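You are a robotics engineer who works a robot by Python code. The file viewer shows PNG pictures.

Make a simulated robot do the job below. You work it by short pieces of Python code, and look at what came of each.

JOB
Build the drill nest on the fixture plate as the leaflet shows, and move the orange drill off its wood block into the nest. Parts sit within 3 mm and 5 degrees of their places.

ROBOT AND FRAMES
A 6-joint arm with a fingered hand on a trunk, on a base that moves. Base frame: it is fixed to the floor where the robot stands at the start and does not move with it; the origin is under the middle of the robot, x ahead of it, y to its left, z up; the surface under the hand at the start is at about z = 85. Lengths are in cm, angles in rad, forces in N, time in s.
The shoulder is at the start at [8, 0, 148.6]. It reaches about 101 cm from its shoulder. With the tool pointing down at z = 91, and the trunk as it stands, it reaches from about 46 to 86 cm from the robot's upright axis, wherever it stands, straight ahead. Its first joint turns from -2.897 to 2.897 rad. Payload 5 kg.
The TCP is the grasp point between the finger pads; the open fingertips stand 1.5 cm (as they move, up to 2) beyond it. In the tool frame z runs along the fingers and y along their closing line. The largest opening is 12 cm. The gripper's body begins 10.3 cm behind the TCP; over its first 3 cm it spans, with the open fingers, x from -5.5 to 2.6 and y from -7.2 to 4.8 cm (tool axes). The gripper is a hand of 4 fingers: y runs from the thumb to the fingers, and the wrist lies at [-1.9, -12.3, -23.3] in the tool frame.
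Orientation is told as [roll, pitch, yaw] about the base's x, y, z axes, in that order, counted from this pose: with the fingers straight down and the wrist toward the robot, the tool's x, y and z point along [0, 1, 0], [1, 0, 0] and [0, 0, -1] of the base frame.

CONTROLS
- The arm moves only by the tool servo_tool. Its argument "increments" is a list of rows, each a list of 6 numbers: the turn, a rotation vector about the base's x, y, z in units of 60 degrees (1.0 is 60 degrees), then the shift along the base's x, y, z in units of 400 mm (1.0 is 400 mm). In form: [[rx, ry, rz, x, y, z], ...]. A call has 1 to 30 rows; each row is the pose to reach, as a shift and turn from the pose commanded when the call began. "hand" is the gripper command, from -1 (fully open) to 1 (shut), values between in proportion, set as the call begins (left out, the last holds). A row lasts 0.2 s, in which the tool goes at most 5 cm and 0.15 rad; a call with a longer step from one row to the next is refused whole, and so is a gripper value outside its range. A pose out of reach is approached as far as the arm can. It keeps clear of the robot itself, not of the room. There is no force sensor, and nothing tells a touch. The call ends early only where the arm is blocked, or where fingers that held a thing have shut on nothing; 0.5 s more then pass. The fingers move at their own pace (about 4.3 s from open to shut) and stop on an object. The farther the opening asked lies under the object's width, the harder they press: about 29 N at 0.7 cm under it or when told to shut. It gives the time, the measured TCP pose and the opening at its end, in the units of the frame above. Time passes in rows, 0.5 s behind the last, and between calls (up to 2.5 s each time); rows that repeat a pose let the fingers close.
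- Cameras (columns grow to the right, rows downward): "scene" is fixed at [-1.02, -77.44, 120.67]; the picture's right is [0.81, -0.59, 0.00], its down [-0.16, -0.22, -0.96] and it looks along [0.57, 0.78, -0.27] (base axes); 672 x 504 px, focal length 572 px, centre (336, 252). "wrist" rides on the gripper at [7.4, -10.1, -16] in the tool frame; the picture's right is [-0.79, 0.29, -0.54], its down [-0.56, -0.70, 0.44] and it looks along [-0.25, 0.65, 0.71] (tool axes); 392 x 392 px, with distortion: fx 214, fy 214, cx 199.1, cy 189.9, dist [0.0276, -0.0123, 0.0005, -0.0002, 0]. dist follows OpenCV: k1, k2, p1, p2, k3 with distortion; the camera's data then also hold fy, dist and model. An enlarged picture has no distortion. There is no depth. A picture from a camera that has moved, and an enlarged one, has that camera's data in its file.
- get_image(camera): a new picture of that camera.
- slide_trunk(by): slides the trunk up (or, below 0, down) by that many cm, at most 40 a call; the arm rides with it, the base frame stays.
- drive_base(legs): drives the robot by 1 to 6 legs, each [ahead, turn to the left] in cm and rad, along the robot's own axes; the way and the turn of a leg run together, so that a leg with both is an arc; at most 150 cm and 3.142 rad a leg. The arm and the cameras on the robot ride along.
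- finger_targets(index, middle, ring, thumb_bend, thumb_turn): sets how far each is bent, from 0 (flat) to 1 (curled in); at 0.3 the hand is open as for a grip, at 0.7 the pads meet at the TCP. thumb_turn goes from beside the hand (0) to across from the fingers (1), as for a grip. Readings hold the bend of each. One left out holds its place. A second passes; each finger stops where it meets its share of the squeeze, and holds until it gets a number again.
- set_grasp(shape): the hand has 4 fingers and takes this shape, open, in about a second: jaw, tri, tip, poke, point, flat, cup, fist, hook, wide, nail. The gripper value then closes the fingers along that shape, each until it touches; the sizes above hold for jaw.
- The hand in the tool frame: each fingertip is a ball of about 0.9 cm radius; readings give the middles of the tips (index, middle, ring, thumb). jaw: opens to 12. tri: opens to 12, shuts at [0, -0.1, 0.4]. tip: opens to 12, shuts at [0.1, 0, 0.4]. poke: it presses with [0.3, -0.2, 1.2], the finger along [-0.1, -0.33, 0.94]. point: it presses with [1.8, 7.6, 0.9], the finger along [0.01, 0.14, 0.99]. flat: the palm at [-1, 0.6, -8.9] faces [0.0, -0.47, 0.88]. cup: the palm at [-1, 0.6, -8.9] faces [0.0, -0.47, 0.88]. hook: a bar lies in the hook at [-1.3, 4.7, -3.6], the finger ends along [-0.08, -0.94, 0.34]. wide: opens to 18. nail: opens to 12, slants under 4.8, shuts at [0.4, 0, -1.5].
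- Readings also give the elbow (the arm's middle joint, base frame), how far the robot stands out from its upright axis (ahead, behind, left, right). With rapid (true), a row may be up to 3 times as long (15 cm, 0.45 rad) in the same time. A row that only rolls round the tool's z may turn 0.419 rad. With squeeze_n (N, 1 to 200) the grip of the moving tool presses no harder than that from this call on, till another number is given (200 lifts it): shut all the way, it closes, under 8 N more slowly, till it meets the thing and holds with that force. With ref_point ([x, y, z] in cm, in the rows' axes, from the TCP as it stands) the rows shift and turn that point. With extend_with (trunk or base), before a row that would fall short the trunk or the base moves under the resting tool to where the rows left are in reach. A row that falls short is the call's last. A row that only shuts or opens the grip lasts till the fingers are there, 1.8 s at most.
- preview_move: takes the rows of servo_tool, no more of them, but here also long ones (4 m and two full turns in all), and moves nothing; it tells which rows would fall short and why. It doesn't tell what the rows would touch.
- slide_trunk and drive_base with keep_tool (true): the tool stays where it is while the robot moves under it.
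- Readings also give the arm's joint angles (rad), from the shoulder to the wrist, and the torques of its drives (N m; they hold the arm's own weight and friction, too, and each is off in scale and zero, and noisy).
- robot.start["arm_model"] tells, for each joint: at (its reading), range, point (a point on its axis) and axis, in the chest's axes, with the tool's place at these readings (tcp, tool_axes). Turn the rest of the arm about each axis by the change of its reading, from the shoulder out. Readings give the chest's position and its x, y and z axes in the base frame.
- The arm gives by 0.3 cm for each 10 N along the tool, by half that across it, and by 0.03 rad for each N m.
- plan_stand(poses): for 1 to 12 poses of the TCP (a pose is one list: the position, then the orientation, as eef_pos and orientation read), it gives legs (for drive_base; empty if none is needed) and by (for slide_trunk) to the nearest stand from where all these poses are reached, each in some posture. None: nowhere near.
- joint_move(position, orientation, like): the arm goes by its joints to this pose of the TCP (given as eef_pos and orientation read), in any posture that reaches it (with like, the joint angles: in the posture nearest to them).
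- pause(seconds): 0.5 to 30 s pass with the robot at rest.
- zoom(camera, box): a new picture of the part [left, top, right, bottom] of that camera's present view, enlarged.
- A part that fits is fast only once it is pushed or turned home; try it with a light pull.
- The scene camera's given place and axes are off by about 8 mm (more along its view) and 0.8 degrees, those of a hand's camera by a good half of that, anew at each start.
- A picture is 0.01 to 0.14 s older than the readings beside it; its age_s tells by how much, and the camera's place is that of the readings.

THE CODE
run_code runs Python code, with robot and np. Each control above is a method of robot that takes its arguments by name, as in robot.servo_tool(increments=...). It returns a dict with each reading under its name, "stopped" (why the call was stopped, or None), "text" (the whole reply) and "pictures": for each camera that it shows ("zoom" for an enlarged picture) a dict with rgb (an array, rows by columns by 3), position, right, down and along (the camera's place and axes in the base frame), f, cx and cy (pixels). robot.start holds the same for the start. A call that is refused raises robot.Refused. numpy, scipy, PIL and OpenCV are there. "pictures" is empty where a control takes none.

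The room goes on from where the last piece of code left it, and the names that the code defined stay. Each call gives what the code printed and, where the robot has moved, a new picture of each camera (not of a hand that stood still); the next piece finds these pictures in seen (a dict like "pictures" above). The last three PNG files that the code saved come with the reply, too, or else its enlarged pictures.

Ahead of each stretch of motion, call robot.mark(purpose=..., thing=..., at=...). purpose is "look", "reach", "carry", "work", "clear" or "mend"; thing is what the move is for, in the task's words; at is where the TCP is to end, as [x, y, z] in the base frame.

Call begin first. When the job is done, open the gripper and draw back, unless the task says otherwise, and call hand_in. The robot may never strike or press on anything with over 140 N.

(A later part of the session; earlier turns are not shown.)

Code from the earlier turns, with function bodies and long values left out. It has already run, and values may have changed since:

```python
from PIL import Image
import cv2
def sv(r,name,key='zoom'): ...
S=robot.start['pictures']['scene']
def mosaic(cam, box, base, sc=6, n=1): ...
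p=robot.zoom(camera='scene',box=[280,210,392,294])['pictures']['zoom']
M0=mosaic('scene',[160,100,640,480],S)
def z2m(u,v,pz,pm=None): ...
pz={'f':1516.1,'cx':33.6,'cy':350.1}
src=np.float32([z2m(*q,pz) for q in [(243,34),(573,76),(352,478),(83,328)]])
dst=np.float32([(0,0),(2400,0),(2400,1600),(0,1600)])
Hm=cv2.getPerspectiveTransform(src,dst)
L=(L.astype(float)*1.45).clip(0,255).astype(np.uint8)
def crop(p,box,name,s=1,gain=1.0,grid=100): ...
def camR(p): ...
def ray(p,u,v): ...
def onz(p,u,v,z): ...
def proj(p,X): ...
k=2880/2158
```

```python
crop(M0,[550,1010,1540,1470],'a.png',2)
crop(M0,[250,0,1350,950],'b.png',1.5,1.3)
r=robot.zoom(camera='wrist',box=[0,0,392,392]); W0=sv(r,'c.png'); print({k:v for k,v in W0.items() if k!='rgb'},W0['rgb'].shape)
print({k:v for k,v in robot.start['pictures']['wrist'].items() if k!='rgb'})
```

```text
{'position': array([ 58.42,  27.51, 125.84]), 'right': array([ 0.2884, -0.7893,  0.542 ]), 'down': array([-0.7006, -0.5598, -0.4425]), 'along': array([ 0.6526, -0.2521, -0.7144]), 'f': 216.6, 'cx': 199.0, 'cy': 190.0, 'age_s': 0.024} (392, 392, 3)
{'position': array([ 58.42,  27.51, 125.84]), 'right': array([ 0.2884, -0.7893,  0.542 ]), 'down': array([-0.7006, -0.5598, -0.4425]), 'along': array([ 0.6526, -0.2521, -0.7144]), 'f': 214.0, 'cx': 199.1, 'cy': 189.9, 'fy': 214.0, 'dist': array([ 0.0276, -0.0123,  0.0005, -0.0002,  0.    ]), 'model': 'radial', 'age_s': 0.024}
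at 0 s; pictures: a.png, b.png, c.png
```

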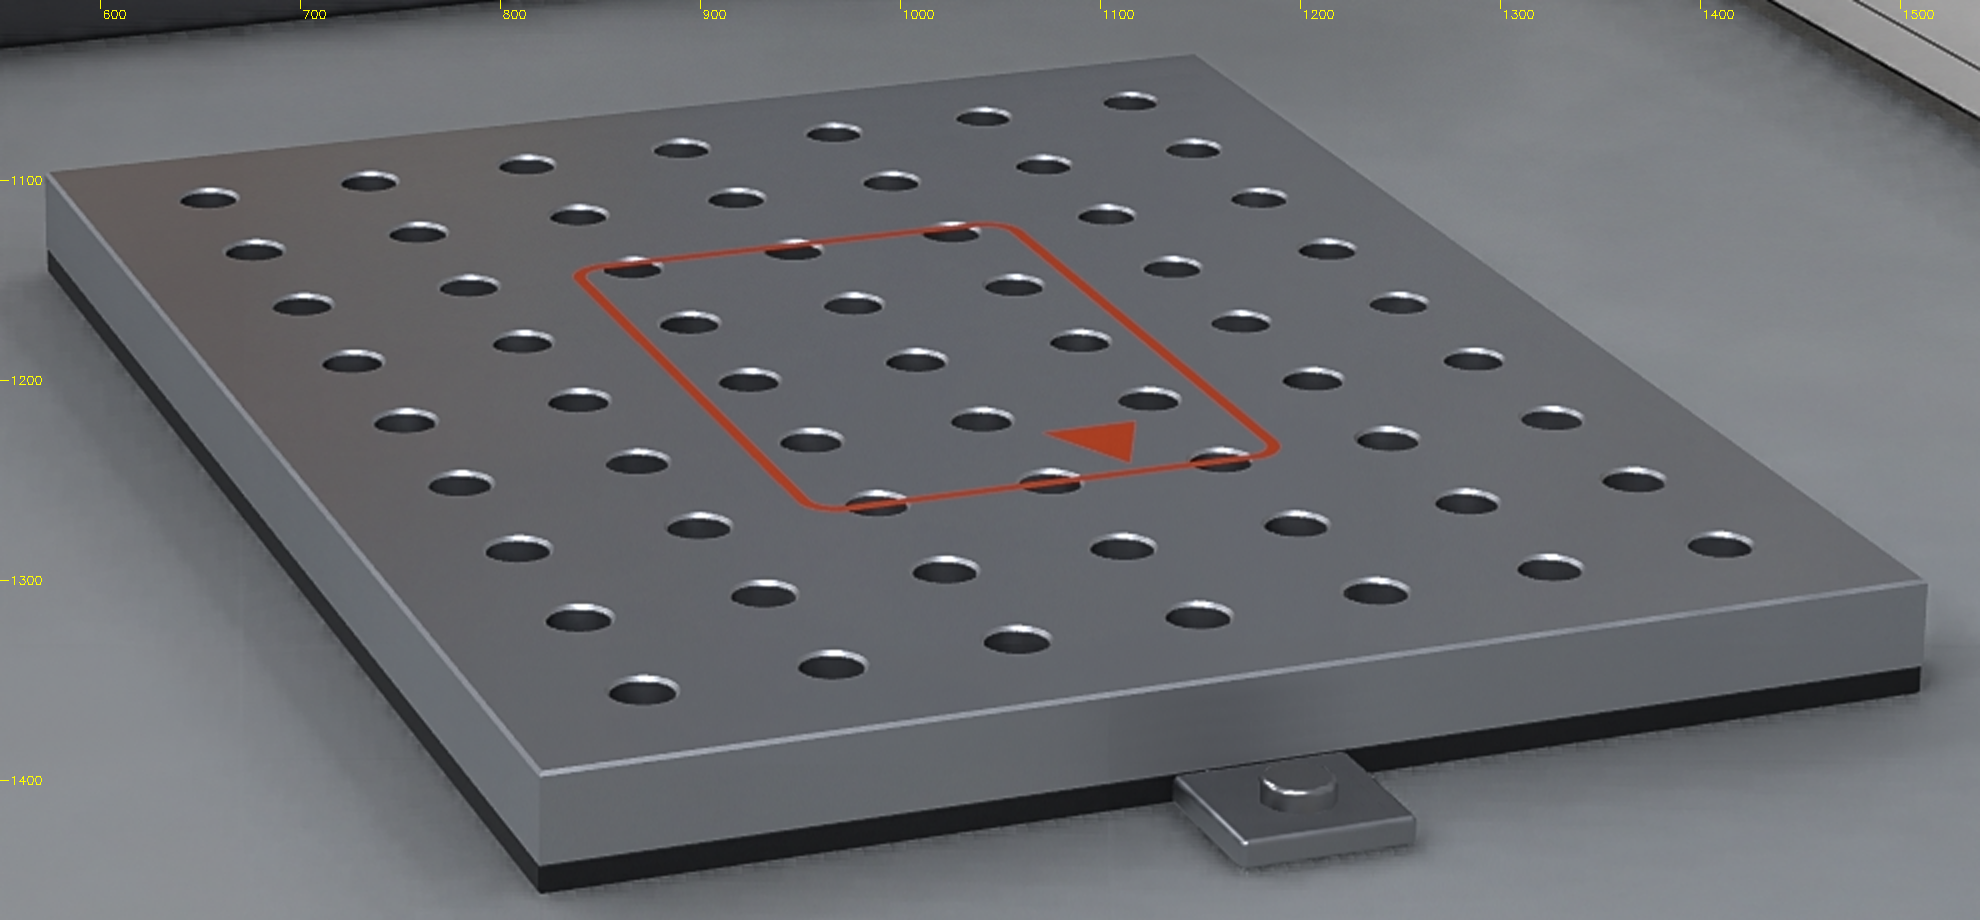

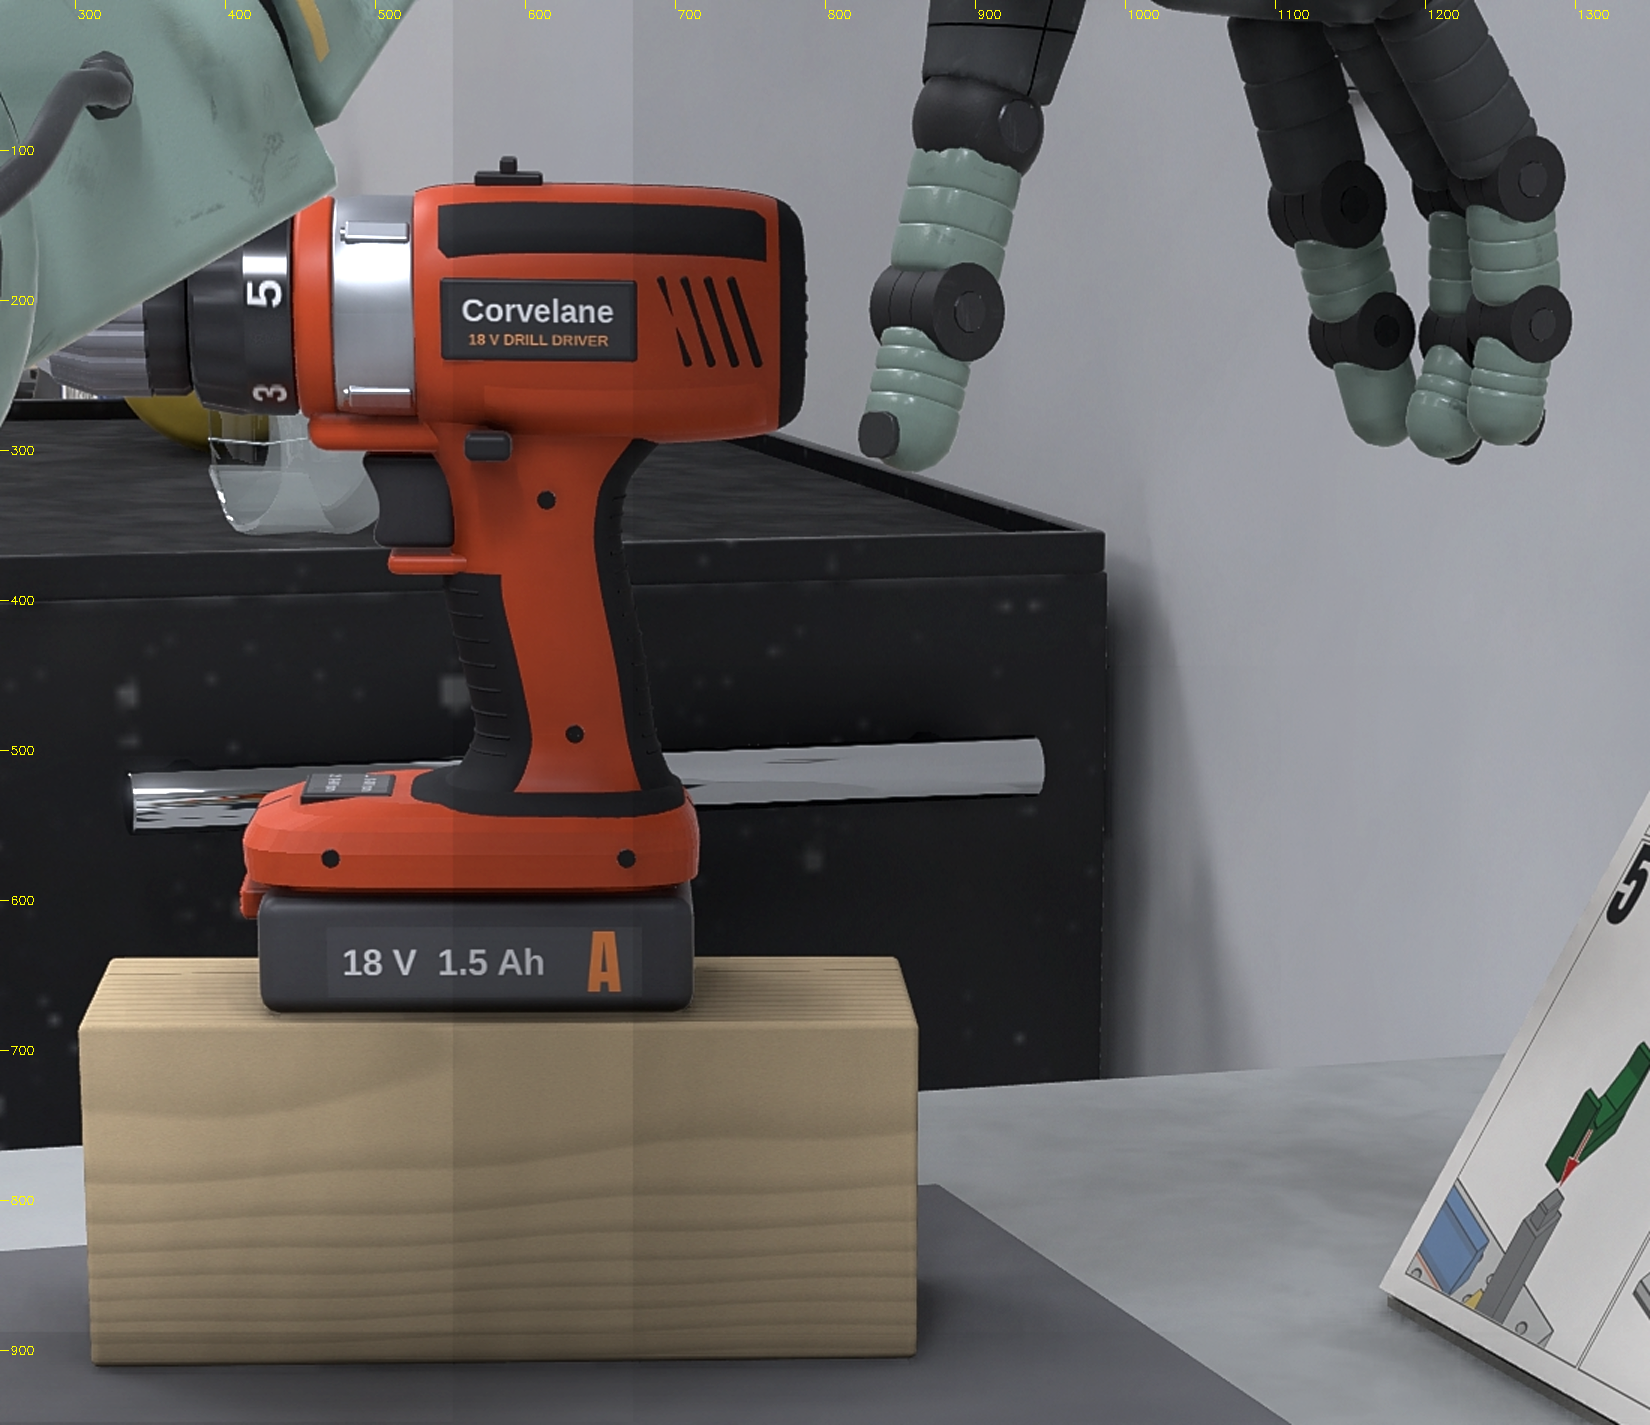

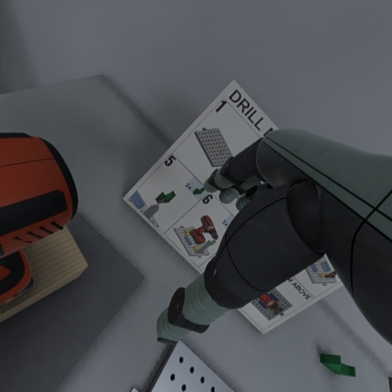

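```python
from scipy.optimize import least_squares
from scipy.spatial.transform import Rotation as Rot
from scipy import ndimage as ndi
# plate frame: X across (7 holes, away from robot), Y along (9 holes, to the left)
c4=np.float32([(643.5,689.5),(1720,544),(209,197),(1130,100.5)])/2+np.float32([550,1010])
g4=np.float32([(-3,-4),(3,-4),(-3,4),(3,4)])
Hh=cv2.getPerspectiveTransform(g4*2.5,c4)
def hole_refine(p,Hfun,gx,gy,R=0.5,show=False):
    n=81; s=np.linspace(-1,1,n)
    X,Y=np.meshgrid(gx+s,gy+s)
    uv=Hfun(np.stack([X.ravel(),Y.ravel()],-1)).reshape(n,n,2).astype(np.float32)-0.5
    g=cv2.remap(p['rgb'].astype(np.float32).mean(-1),uv[...,0],uv[...,1],cv2.INTER_CUBIC)
    return g
Hf=lambda P: cv2.perspectiveTransform(P[None].astype(np.float64),Hh)[0]
tiles=[[hole_refine(M0,Hf,i*2.5,j*2.5) for i in range(-3,4)] for j in range(4,-5,-1)]
T=np.block(tiles); Image.fromarray(cv2.resize(T.clip(0,255).astype(np.uint8),None,fx=2,fy=2)).save('a.png')
```

```text
at 0 s; pictures: a.png
```

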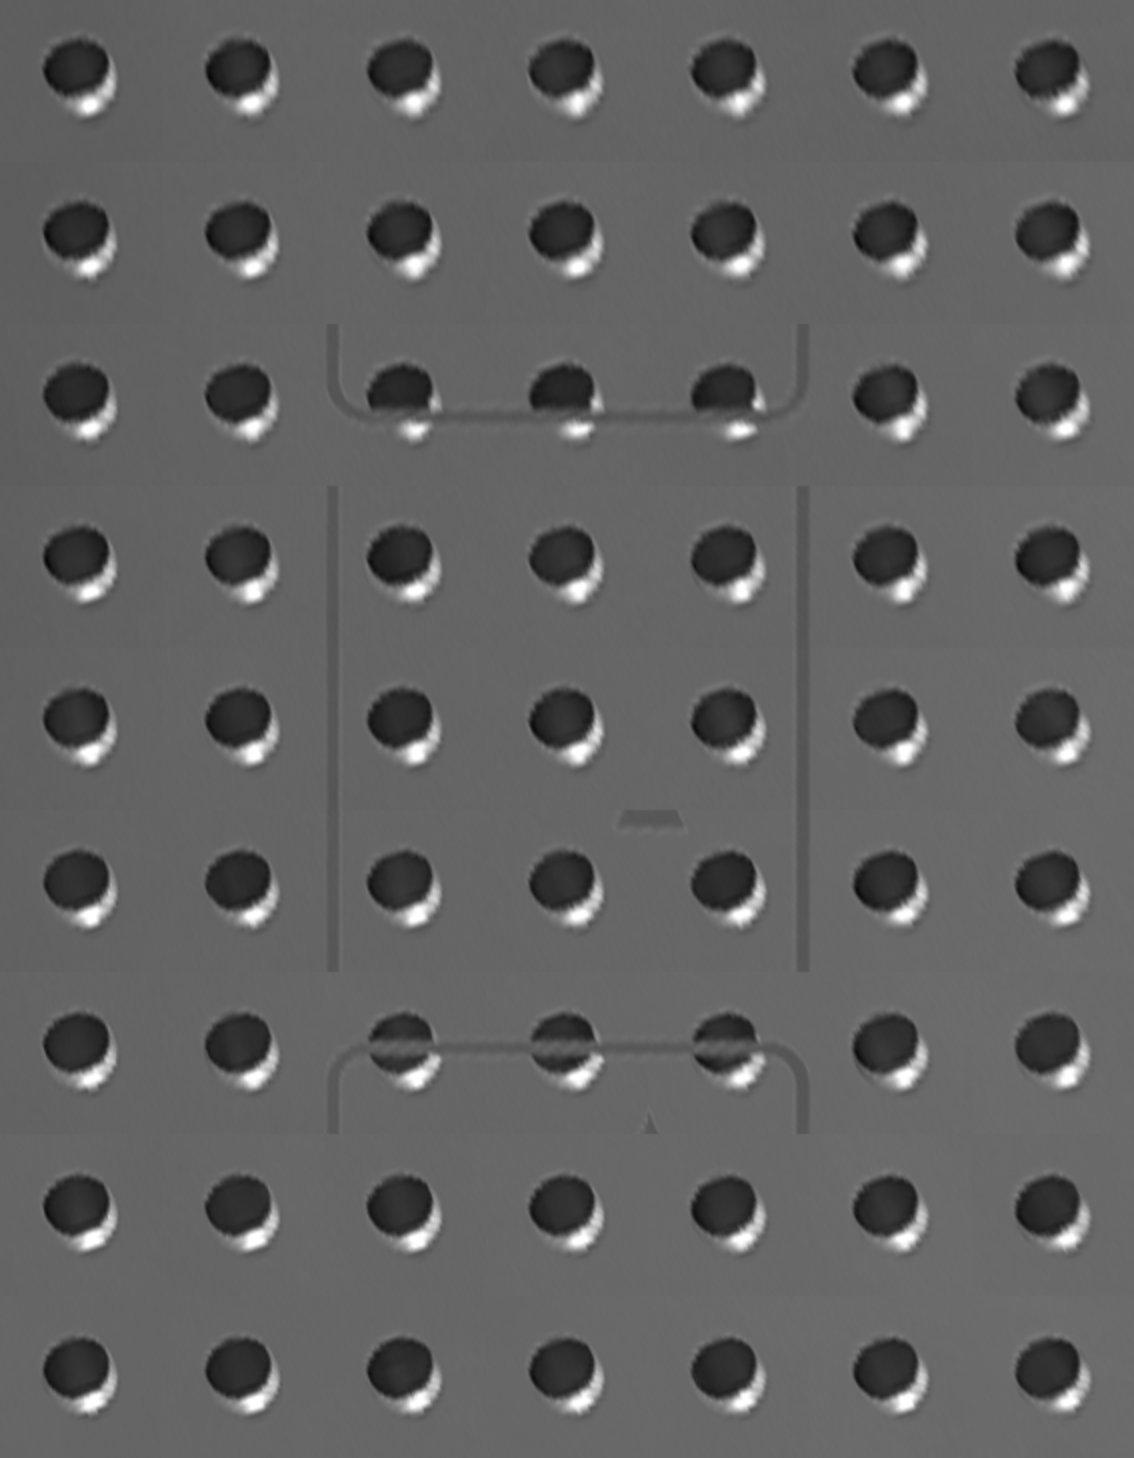

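```python
ref=np.mean([tiles[a][b]-np.median(tiles[a][b]) for a in range(9) for b in [0,1,5,6]],0)
obs=[]
for a,j in enumerate(range(4,-5,-1)):
    for b,i in enumerate(range(-3,4)):
        if abs(i)<=1 and abs(j)==2: continue
        t=tiles[a][b]-np.median(tiles[a][b])
        f=lambda d:(ndi.shift(ref,(d[1],d[0]),order=1)-t)[16:65,16:65].ravel()
        d=least_squares(f,[0.1,0.1],diff_step=None,x_scale=1).x/40
        obs.append((i*2.5,j*2.5,*Hf(np.array([[i*2.5+d[0]-0.01,j*2.5+d[1]-0.02]]))[0]))
obs=np.array(obs); HOLE_OBS=obs
def Rz(a): return Rot.from_rotvec([0,0,a]).as_matrix()
def adj(p,rv=(0,0,0),dt=(0,0,0)):
    q=dict(p); R=camR(p)@Rot.from_rotvec(rv).as_matrix().T
    q['right'],q['down'],q['along']=R; q['position']=p['position']+np.array(dt); return q
def res(x):
    q=adj(M0,[x[0],x[1],0])
    X=np.c_[obs[:,:2],np.zeros(len(obs))]@Rz(x[5]).T+x[2:5]
    return (proj(q,X)-obs[:,2:]).ravel()
o=least_squares(res,[0,0,52,0,86.5,-0.27]); print(o.x,np.degrees(o.x[[0,1,5]]),o.fun.std(), np.sqrt(np.diag(np.linalg.inv(o.jac.T@o.jac)))*o.fun.std())
tilt=o.x[:2]; MS=adj(M0,[*tilt,0]); PC=o.x[2:5]; PY=o.x[5]
def toP(X): return (np.asarray(X)-PC)@Rz(PY)
def vert(p,u,v,xy):
    d=ray(p,u,v); t=(np.asarray(xy)[:2]-p['position'][:2])@d[:2]/(d[:2]@d[:2]); return p['position']+t*d
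A=lambda u,v:(550+u/2,1010+v/2)
for c,cb in [((540,772),(540,893)),((1926,580),(1919,691)),((47,173),(48,268)),((1195,54),None)]:
    X=onz(MS,*A(*c),PC[2]); print(toP(X).round(2), None if cb is None else vert(MS,*A(*cb),X).round(2))
```

```text
[-1.15662673e-02 -1.67031158e-02  5.19296159e+01 -3.25440721e+00
  8.74443952e+01 -2.44504365e-01] [ -0.6626983   -0.95701804 -14.00906821] 0.0467793971418762 [3.09378440e-05 3.63713163e-05 1.92554809e-03 2.24980061e-03
 3.40465701e-03 2.73422546e-05]
[ -9.49 -12.     0.  ] [ 39.82 -12.6   85.87]
[  9.47 -12.02   0.  ] [ 58.2  -17.2   85.89]
[-9.5  11.91  0.  ] [45.59 10.61 85.92]
[ 9.47 11.96  0.  ] None
at 0 s; pictures: none, as the robot has not moved
```

```python
ZT=85.86
crop(M0,[640,1750,1100,2180],'a.png',2.5)
crop(M0,[2200,1530,2560,1830],'b.png',2.5)
```

```text
at 0 s; pictures: a.png, b.png
```

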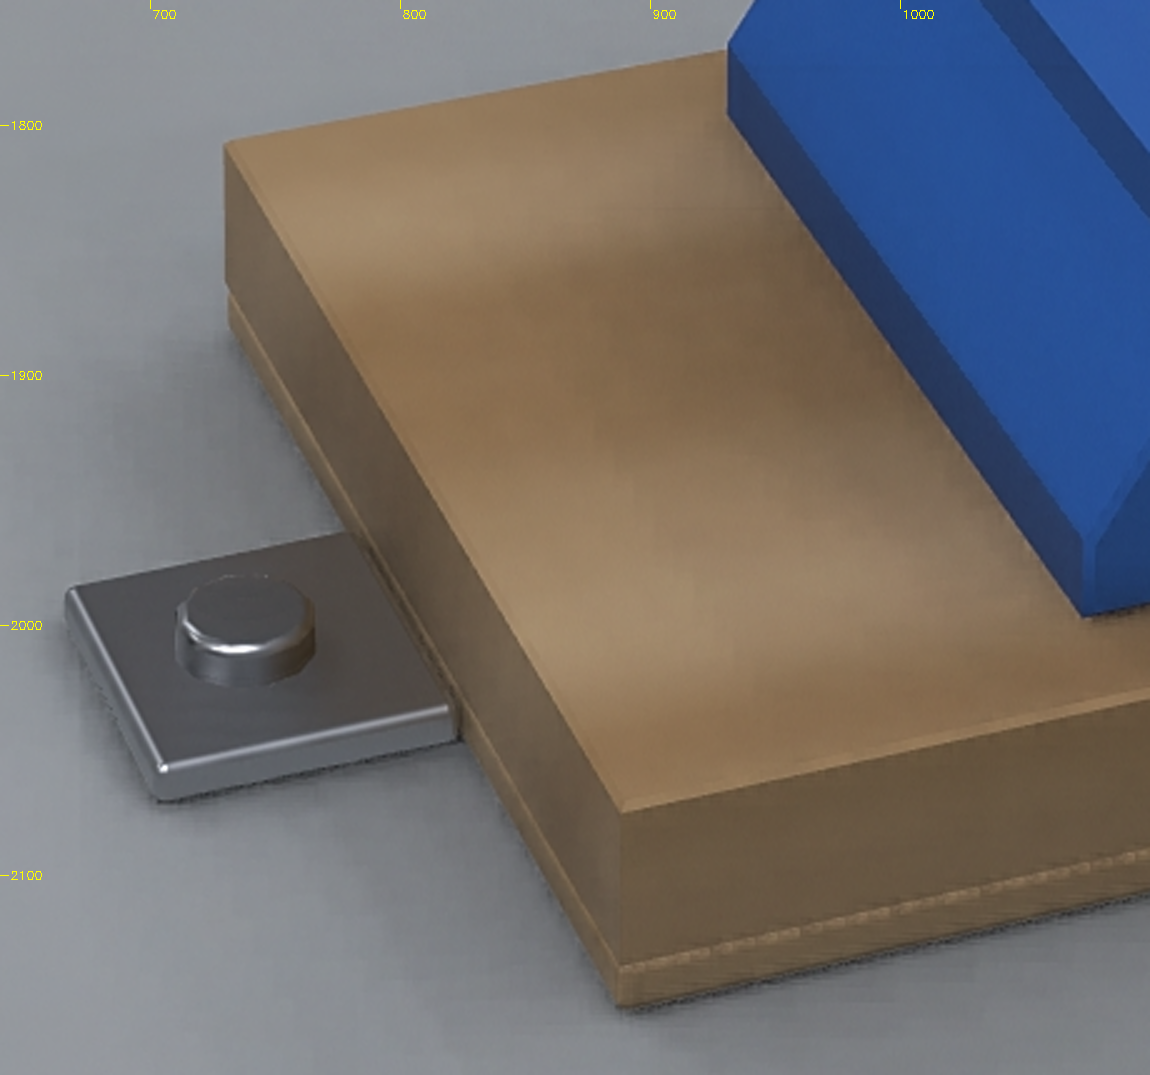

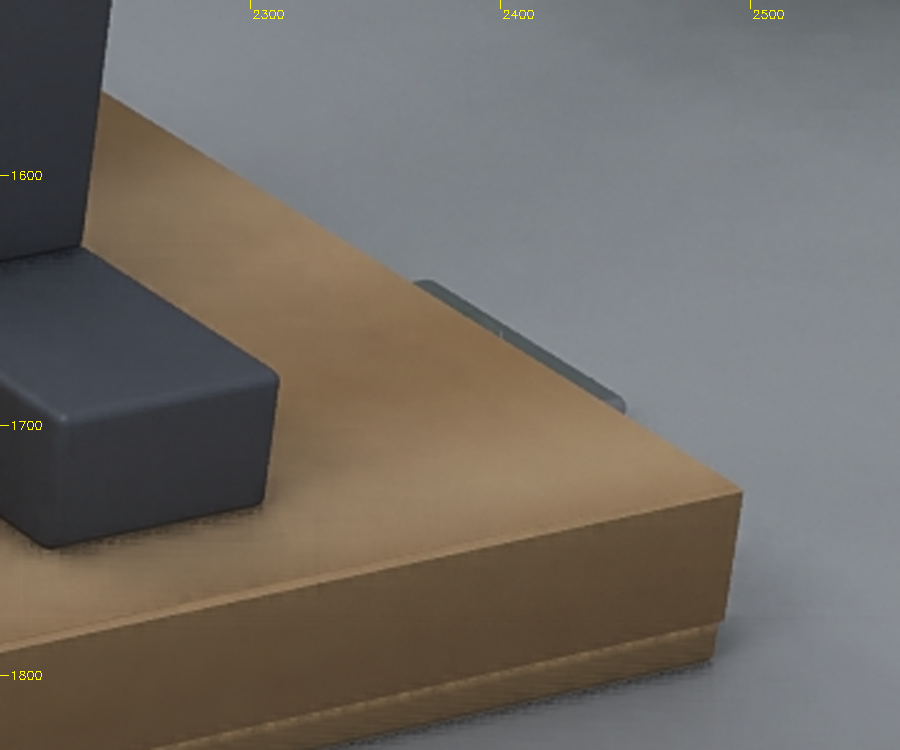

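```python
np.set_printoptions(precision=3,suppress=True,linewidth=170)
X=onz(MS,640+620/2.5,1750+1008/2.5,ZT); print(X,vert(MS,640+621/2.5,1750+810/2.5,X))
ZR=PC[2]
r1=onz(MS,640+621/2.5,1750+808/2.5,ZR); r2=onz(MS,2200+743/2.5,1530+489/2.5,ZR); r3=onz(MS,640+223/2.5,1750+142/2.5,ZR)
print(r1,r2,r3,toP(r1),toP(r2),toP(r3),np.degrees(np.arctan2(*(r2-r1)[[1,0]])))
def onplane(p,u,v,P0,n):
    d=ray(p,u,v); return p['position']+d*((P0-p['position'])@n)/(d@n)
ey=Rz(PY)[:,1]; ex=Rz(PY)[:,0]
def meas(off,bot,face,far):
    F=lambda q:(off[0]+q[0]/2,off[1]+q[1]/2)
    B=[onz(MS,*F(q),ZR) for q in bot]; print(' bottom',[toP(b) for b in B])
    print(' face',[toP(onplane(MS,*F(q),B[0],ey))-toP(B[0]) for q in face])
    print(' far',[toP(onplane(MS,*F(q),B[2],ey))-toP(B[0]) for q in far])
meas((880,1550),[(388,895),(628,843),(102,492)],[(388,833),(505,657),(505,606),(637,578)],[(102,435),(205,273),(205,224),(330,203)])
meas((880,1550),[(1019,761),(1240,712),(682,384)],[(1021,703),(1133,530),(1134,483),(1257,457)],[(682,329),(782,172),(784,124),(901,104)])
meas((1420,1470),[(440,802),(720,741),(84,465)],[(441,743),(549,577),(552,531),(741,492)],[(85,412),(184,259),(186,212),(366,181)])
meas((1420,1470),[(989,686),(1251,628),(599,366)],[(993,627),(1098,468),(1101,424),(1278,387)],[(602,316),(696,170),(699,123),(869,94)])
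meas((1960,1020),[(518,1461),(692,1422),(79,1155)],[(530,1355),(704,1320)],[(89,1057)])
```

```text
[ 26.148 -36.451  85.86 ] [ 26.144 -36.448  87.355]
[ 26.083 -36.54   87.444] [ 59.031 -44.78   87.444] [ 28.236 -27.839  87.444] [-17.02  -38.552   0.   ] [ 16.943 -38.571   0.   ] [-17.038 -29.589   0.   ] -14.041602999946688
 bottom [array([-13.348, -37.589,   0.   ]), array([-11.108, -37.575,   0.   ]), array([-13.362, -30.502,   0.   ])]
 face [array([-0.014,  0.   ,  0.6  ]), array([1.022, 0.   , 2.062]), array([1.008, 0.   , 2.55 ]), array([2.23 , 0.   , 2.569])]
 far [array([-0.021,  7.087,  0.599]), array([0.99 , 7.087, 2.099]), array([0.982, 7.087, 2.609]), array([2.243, 7.087, 2.603])]
 bottom [array([ -7.338, -37.589,   0.   ]), array([ -5.108, -37.559,   0.   ]), array([ -7.359, -30.501,   0.   ])]
 face [array([-0.01 , -0.   ,  0.578]), array([1.016, 0.   , 2.076]), array([0.999, 0.   , 2.54 ]), array([ 2.225, -0.   ,  2.558])]
 far [array([-0.043,  7.088,  0.598]), array([0.97 , 7.088, 2.101]), array([0.97 , 7.088, 2.613]), array([2.232, 7.088, 2.612])]
 bottom [array([ -2.121, -37.403,   0.   ]), array([  0.898, -37.376,   0.   ]), array([ -2.158, -30.697,   0.   ])]
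 face [array([-0.036,  0.   ,  0.61 ]), array([0.986, 0.   , 2.095]), array([0.98 , 0.   , 2.561]), array([2.997, 0.   , 2.58 ])]
 far [array([-0.06 ,  6.706,  0.589]), array([0.967, 6.706, 2.089]), array([0.957, 6.706, 2.603]), array([3.016, 6.706, 2.603])]
 bottom [array([  3.864, -37.405,   0.   ]), array([  6.902, -37.365,   0.   ]), array([  3.879, -30.644,   0.   ])]
 face [array([-0.02 ,  0.   ,  0.625]), array([ 1.01 , -0.   ,  2.094]), array([0.993, 0.   , 2.554]), array([3.015, 0.   , 2.578])]
 far [array([0.003, 6.761, 0.57 ]), array([1.009, 6.761, 2.049]), array([0.998, 6.761, 2.579]), array([3.07 , 6.761, 2.575])]
 bottom [array([ 10.963, -37.467,   0.   ]), array([ 13.141, -37.432,   0.   ]), array([ 10.96 , -30.516,   0.   ])]
 face [array([-0.012,  0.   ,  1.153]), array([2.128, 0.   , 1.145])]
 far [array([-0.003,  6.95 ,  1.147])]
at 0 s; pictures: none, as the robot has not moved
```

```python
def frP(x): return np.asarray(x,float)@Rz(PY).T+PC
F=lambda u,v:(1960+u/2,1020+v/2)
c=[onz(MS,*F(*q),ZR+1.2) for q in [(394,1248),(546,1216),(231,1140)]]; print([toP(x) for x in c])
print('top',toP(vert(MS,*F(506,277),c[0])),toP(vert(MS,*F(663,254),c[1])),toP(vert(MS,*F(331,195),c[2])))
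zt=toP(vert(MS,*F(506,277),c[0]))[2]+0.03
t=[onz(MS,*F(*q),ZR+zt) for q in [(511,255),(608,242),(387,198)]]; print([toP(x) for x in t])
print(toP(vert(MS,*F(523,149),t[0])),toP(vert(MS,*F(522,133),t[0]+0.15*(ex+ey))))
g=[onz(MS,*F(*q),ZT) for q in [(1266,1025),(1377,989),(862,843)]]; print('green',[toP(x) for x in g],g, np.linalg.norm(g[1]-g[0]),np.linalg.norm(g[2]-g[0]))
gy=(g[2]-g[0])/np.linalg.norm(g[2]-g[0]); gx=np.cross(gy,[0,0,1]); print(np.degrees(np.arctan2(gx[1],gx[0])),np.degrees(np.arctan2(*(g[1]-g[0])[[1,0]])))
for q in [(1282,925),(876,750)]:
    X=onplane(MS,*F(*q),g[0],gx)-g[0]; print(round(X@gy,2),round(X[2],2))
for q in [(1325,634),(1295,622),(1268,706),(1157,771),(1017,711),(943,578),(941,485),(914,471)]:
    X=onplane(MS,*F(*q),g[0]+0.05*gx,gx)-g[0]; print(round(X@gy,2),round(X[2],2))
# drill
m=onz(MS,199*k,795*k,ZT); print('mat',m,vert(MS,198*k,772*k,m),toP(m))
for q in [(833,712),(114,631),(657,592)]: print(toP(onz(MS,q[0]*k,q[1]*k,ZT+1)))
D=lambda u,v:(250+u/1.5,v/1.5)
for zm in [1.0,1.2]:
  w=[onz(MS,*D(*q),ZT+zm) for q in [(92,1366),(916,1356)]]; print(w,np.linalg.norm(w[1]-w[0]),np.degrees(np.arctan2(*(w[1]-w[0])[[1,0]])),vert(MS,*D(79,1027),w[0]),vert(MS,*D(918,1025),w[1]))
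```

```text
[array([ 11.1  , -35.264,   1.2  ]), array([ 13.038, -35.225,   1.2  ]), array([ 11.076, -32.729,   1.2  ])]
top [ 11.095 -35.259  11.529] [ 13.032 -35.219  11.534] [ 11.056 -32.712  11.544]
[array([ 11.521, -34.817,  11.559]), array([ 12.707, -34.812,  11.559]), array([ 11.505, -33.006,  11.559])]
[ 11.519 -34.815  12.645] [ 11.641 -34.641  12.74 ]
green [array([ 28.528, -29.888,  -1.584]), array([ 30.577, -29.578,  -1.584]), array([ 27.749, -24.13 ,  -1.584])] [array([ 72.374, -39.16 ,  85.86 ]), array([ 74.437, -39.355,  85.86 ]), array([ 73.012, -33.384,  85.86 ])] 2.0718616777689456 5.810227718960071
-6.305590087433544 -5.407909767215605
-0.01 1.29
5.79 1.26
0.04 4.93
0.44 4.93
0.62 3.81
1.93 2.47
3.92 2.48
5.2 3.76
5.41 4.91
5.82 4.95
mat [41.15  23.361 85.86 ] [41.149 23.361 86.907] [-16.902  23.214  -1.584]
[13.112 23.568 -0.584]
[-16.924  49.392  -0.584]
[13.155 49.394 -0.584]
[array([48.532, 36.187, 86.86 ]), array([66.123, 26.416, 86.86 ])] 20.122962830652288 -29.051725314717395 [48.534 36.186 95.29 ] [66.127 26.413 95.25 ]
[array([48.239, 35.515, 87.06 ]), array([65.726, 25.801, 87.06 ])] 20.003927262295868 -29.051725314717377 [48.241 35.514 95.44 ] [65.73  25.799 95.4  ]
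at 0 s; pictures: none, as the robot has not moved
```

```python
AM=robot.start['arm_model']; q0=np.array(AM['at']); PTS=np.array(AM['point']); AX=np.array(AM['axis']); RNG=np.array(AM['range'])
JI=[0,1,3,4,5,6]
R0=np.array([[0,1,0],[1,0,0],[0,0,-1]],float).T
CH=np.array(robot.start['chest position'])
def rod(a,t):
    a=a/np.linalg.norm(a); K=np.array([[0,-a[2],a[1]],[a[2],0,-a[0]],[-a[1],a[0],0]]); return np.eye(3)+np.sin(t)*K+(1-np.cos(t))*K@K
def fk(q,ch=None,full=False):
    ch=CH if ch is None else ch
    R=np.eye(3);t=np.zeros(3); P=[];Ax=[]
    for i in JI:
        P.append(R@PTS[i]+t+ch); Ax.append(R@AX[i])
        Ri=rod(AX[i],q[i]-q0[i]); t=R@(PTS[i]-Ri@PTS[i])+t; R=R@Ri
    p=R@np.array(AM['tcp'])+t+ch; Rt=R@np.array(AM['tool_axes']).T
    return (p,Rt,np.array(P),np.array(Ax)) if full else (p,Rt)
def ik(p,R,qs,ch=None,it=60,lim=True):
    q=np.array(qs,float)
    for _ in range(it):
        pc,Rc,P,Ax=fk(q,ch,True)
        e=np.r_[(p-pc)/30,Rot.from_matrix(R@Rc.T).as_rotvec()]
        if np.linalg.norm(e)<1e-4: return q,True
        J=np.r_[np.cross(Ax,pc-P).T/30,Ax.T]
        dq=J.T@np.linalg.solve(J@J.T+1e-4*np.eye(6),e); dq*=min(1,0.4/np.abs(dq).max())
        q[JI]+=dq
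        if lim: q=np.clip(q,RNG[:,0],RNG[:,1])
    return q,False
def ori2R(o): return Rot.from_euler('xyz',o).as_matrix()@R0
def R2ori(R): return Rot.from_matrix(R@R0.T).as_euler('xyz')
def TR(yaw,pitch=0,roll=0): return ori2R([np.radians(roll),np.radians(pitch),np.radians(yaw)])
print(fk(q0,full=True))
locs=dict(b1=frP([-12,-34,1]),b2=frP([-6,-34,1]),y1=frP([0,-34,1]),y2=frP([6,-34,1]),post=frP([12,-34,9]),green=frP([29,-27,1]),pn=frP([-5,0,1]),pf=frP([5,0,1]),pr=frP([0,7.5,1]),pfr=frP([0,-7.5,1]),top=frP([0,-10,15]),drill=np.array([59,35,111]),dn=frP([0,0,16]))
for n,p in locs.items():
    q,ok=ik(p,TR(-14),q0)
    out=[]
    for s in (-1,1):
        qq=q.copy(); last=None
        for a in range(0,200,5):
            q2,ok2=ik(p,TR(-14+s*a),qq)
            if not ok2: break
            qq=q2; last=s*a
        out.append((last,qq.round(2)))
    print(n,p.round(1),ok,q.round(2),out)
```

```text
(array([ 68.45,  20.11, 109.83]), array([[-0.,  1.,  0.],
       [ 1.,  0.,  0.],
       [ 0.,  0., -1.]]), array([[  7.89,  -0.02, 159.07],
       [  7.89,  -0.02, 148.57],
       [ 29.24,   8.02, 114.63],
       [ 39.41,  11.85, 118.51],
       [ 56.16,  18.15, 133.13],
       [ 60.37,  18.16, 127.54]]), array([[ 0.   ,  0.   , -1.   ],
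       [ 0.352, -0.936,  0.   ],
       [ 0.352, -0.936,  0.   ],
       [ 0.725,  0.273,  0.633],
       [ 0.219, -0.962,  0.164],
       [ 0.602,  0.   , -0.799]]))
b1 [ 32.1 -33.3  88.4] True [ 1.22 -0.09  0.    1.89  0.53 -1.43 -0.95] [(-135, array([ 0.64,  0.1 ,  0.  ,  1.67, -0.65, -1.97,  1.75])), (65, array([ 1.18,  0.24,  0.  ,  1.5 ,  0.62, -2.  , -1.89]))]
b2 [ 37.9 -34.8  88.4] True [ 1.09  0.    0.    1.79  0.48 -1.36 -0.84] [(-140, array([ 0.6 ,  0.27,  0.  ,  1.45, -0.61, -2.  ,  1.9 ])), (80, array([ 1.05,  0.41,  0.  ,  1.25,  0.56, -2.01, -2.05]))]
y1 [ 43.7 -36.2  88.4] True [ 0.98  0.11  0.    1.67  0.43 -1.3  -0.75] [(-145, array([ 0.57,  0.45,  0.  ,  1.18, -0.56, -1.98,  2.07])), (115, array([ 0.87,  0.7 ,  0.  ,  0.74,  0.33, -2.  , -2.59]))]
y2 [ 49.5 -37.7  88.4] True [ 0.9   0.22  0.    1.52  0.4  -1.23 -0.69] [(-170, array([ 0.6 ,  0.9 ,  0.  ,  0.34, -0.32, -1.81,  2.63])), (95, array([ 0.88,  0.89,  0.  ,  0.37,  0.47, -1.7 , -2.34]))]
post [ 55.3 -39.1  96.4] True [ 0.83  0.37  0.    1.54  0.34 -1.36 -0.56] [(-155, array([ 0.53,  0.96,  0.  ,  0.47, -0.44, -1.91,  2.37])), (90, array([ 0.84,  1.06,  0.  ,  0.26,  0.53, -1.7 , -2.2 ]))]
green [ 73.5 -36.5  88.4] True [ 0.59  0.78  0.    0.59  0.29 -0.77 -0.49] [(-60, array([ 0.4 ,  0.94,  0.  ,  0.26, -0.66, -0.88,  1.25])), (10, array([ 0.61,  0.89,  0.  ,  0.38,  0.48, -0.75, -0.81]))]
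pn [47.1 -2.  88.4] True [ 0.04 -0.27  0.    2.06 -0.14 -1.15  0.22] [(-85, array([-0.26,  0.07,  0.  ,  1.72, -0.65, -1.99,  1.78])), (110, array([ 0.32,  0.17,  0.  ,  1.6 ,  0.64, -1.98, -1.8 ]))]
pf [56.8 -4.5 88.4] True [ 0.09 -0.03  0.    1.83 -0.1  -1.16  0.16] [(-100, array([-0.14,  0.37,  0.  ,  1.3 , -0.59, -1.98,  1.98])), (135, array([ 0.24,  0.55,  0.  ,  1.01,  0.49, -2.  , -2.25]))]
pr [53.7  4.  88.4] True [-0.15 -0.1   0.    1.9  -0.25 -1.21  0.41] [(-85, array([-0.35,  0.27,  0.  ,  1.46, -0.62, -1.99,  1.89])), (130, array([ 0.12,  0.39,  0.  ,  1.27,  0.58, -1.98, -1.99]))]
pfr [ 50.1 -10.5  88.4] True [ 0.31 -0.16  0.    1.96  0.04 -1.16 -0.07] [(-100, array([-0.03,  0.19,  0.  ,  1.57, -0.63, -1.99,  1.83])), (105, array([ 0.47,  0.3 ,  0.  ,  1.41,  0.61, -1.98, -1.89]))]
top [ 49.5 -13.  102.4] True [ 0.39 -0.03  0.    2.27  0.08 -1.6  -0.11] [(-70, array([ 0.02,  0.12,  0.  ,  2.09, -0.71, -2.  ,  1.07])), (65, array([ 0.59,  0.21,  0.  ,  1.96,  0.72, -1.99, -1.12]))]
drill [ 59  35 111] True [-0.75  0.54  0.    1.72 -0.55 -1.83  0.73] [(-25, array([-0.8 ,  0.64,  0.  ,  1.53, -0.71, -1.99,  1.12])), (135, array([-0.41,  0.81,  0.  ,  1.21,  0.72, -2.  , -1.39]))]
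dn [ 51.9  -3.3 103.4] True [ 0.07 -0.02  0.    2.29 -0.11 -1.63  0.13] [(-55, array([-0.2 ,  0.14,  0.  ,  2.1 , -0.71, -2.  ,  1.02])), (75, array([ 0.36,  0.22,  0.  ,  1.98,  0.71, -1.98, -1.06]))]
at 0 s; pictures: none, as the robot has not moved
```

```python
import time
WB={'f':216.6,'cx':199.0,'cy':190.0}
def mosaic(cam,box,sc=6):
    base=S if cam=='scene' else WB
    W,H=(int(672/sc),int(504/sc)) if cam=='scene' else (int(392/sc),int(392/sc))
    FW,FH=(672,504) if cam=='scene' else (392,392)
    l,t,r_,b=[int(round(x)) for x in box]
    l=max(l,0);t=max(t,0);r_=min(r_,FW);b=min(b,FH)
    ow,oh=int((r_-l)*sc),int((b-t)*sc)
    acc=np.zeros((oh,ow,3),np.float32); cnt=np.zeros((oh,ow,1),np.float32)
    f=base['f']*sc; cx=(base['cx']-l)*sc; cy=(base['cy']-t)*sc
    ov=8
    nx=max(1,int(np.ceil((r_-l-ov)/(W-ov)))); ny=max(1,int(np.ceil((b-t-ov)/(H-ov))))
    xs=np.linspace(l,r_-W,nx) if nx>1 else [np.clip((l+r_-W)/2,0,FW-W)]
    ys=np.linspace(t,b-H,ny) if ny>1 else [np.clip((t+b-H)/2,0,FH-H)]
    for x in xs:
        for y in ys:
            x=int(round(x));y=int(round(y))
            p=robot.zoom(camera=cam,box=[x,y,x+W,y+H])['pictures']['zoom']
            s=f/p['f']; h,w=p['rgb'].shape[:2]
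            wt=np.minimum(np.minimum(np.arange(h)+.1,h-1-np.arange(h)+.1)[:,None],np.minimum(np.arange(w)+.1,w-1-np.arange(w)+.1)[None]).clip(0,40).astype(np.float32)
            M=np.array([[s,0,cx-s*p['cx']+0.5*(s-1)],[0,s,cy-s*p['cy']+0.5*(s-1)]])
            acc+=cv2.warpAffine(p['rgb'].astype(np.float32)*wt[...,None],M,(ow,oh),flags=cv2.INTER_LINEAR)
            cnt+=cv2.warpAffine(wt,M,(ow,oh),flags=cv2.INTER_LINEAR)[...,None]
    out=dict(p); out.update(rgb=(acc/np.maximum(cnt,1e-3)).clip(0,255).astype(np.uint8),f=f,cx=cx,cy=cy)
    return out
t0=time.time()
W0=mosaic('wrist',[0,60,392,392],4); print(time.time()-t0)
crop(W0,[0,0,1568,1328],'a.png',1,1.4)
st=robot.start
def tips(st): return np.array(st['fingertips'])@ori2R(st['orientation']).T+np.array(st['eef_pos'])
print(proj(MS,tips(st)),proj(M0,tips(st)),proj(W0,tips(st)))
H0=mosaic('scene',[250,0,400,165],6); crop(H0,[0,0,900,990],'b.png',1.3,1.4)
```

```text
10.255748510360718
[[1161.142  293.865]
 [1200.766  303.359]
 [1241.107  293.558]
 [ 851.186  305.425]] [[1167.538  290.077]
 [1207.359  298.757]
 [1247.525  288.125]
 [ 857.892  308.003]] [[ 836.29   485.653]
 [ 893.227  529.544]
 [ 962.902  563.987]
 [ 679.943 1025.061]]
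at 0 s; pictures: a.png, b.png
```

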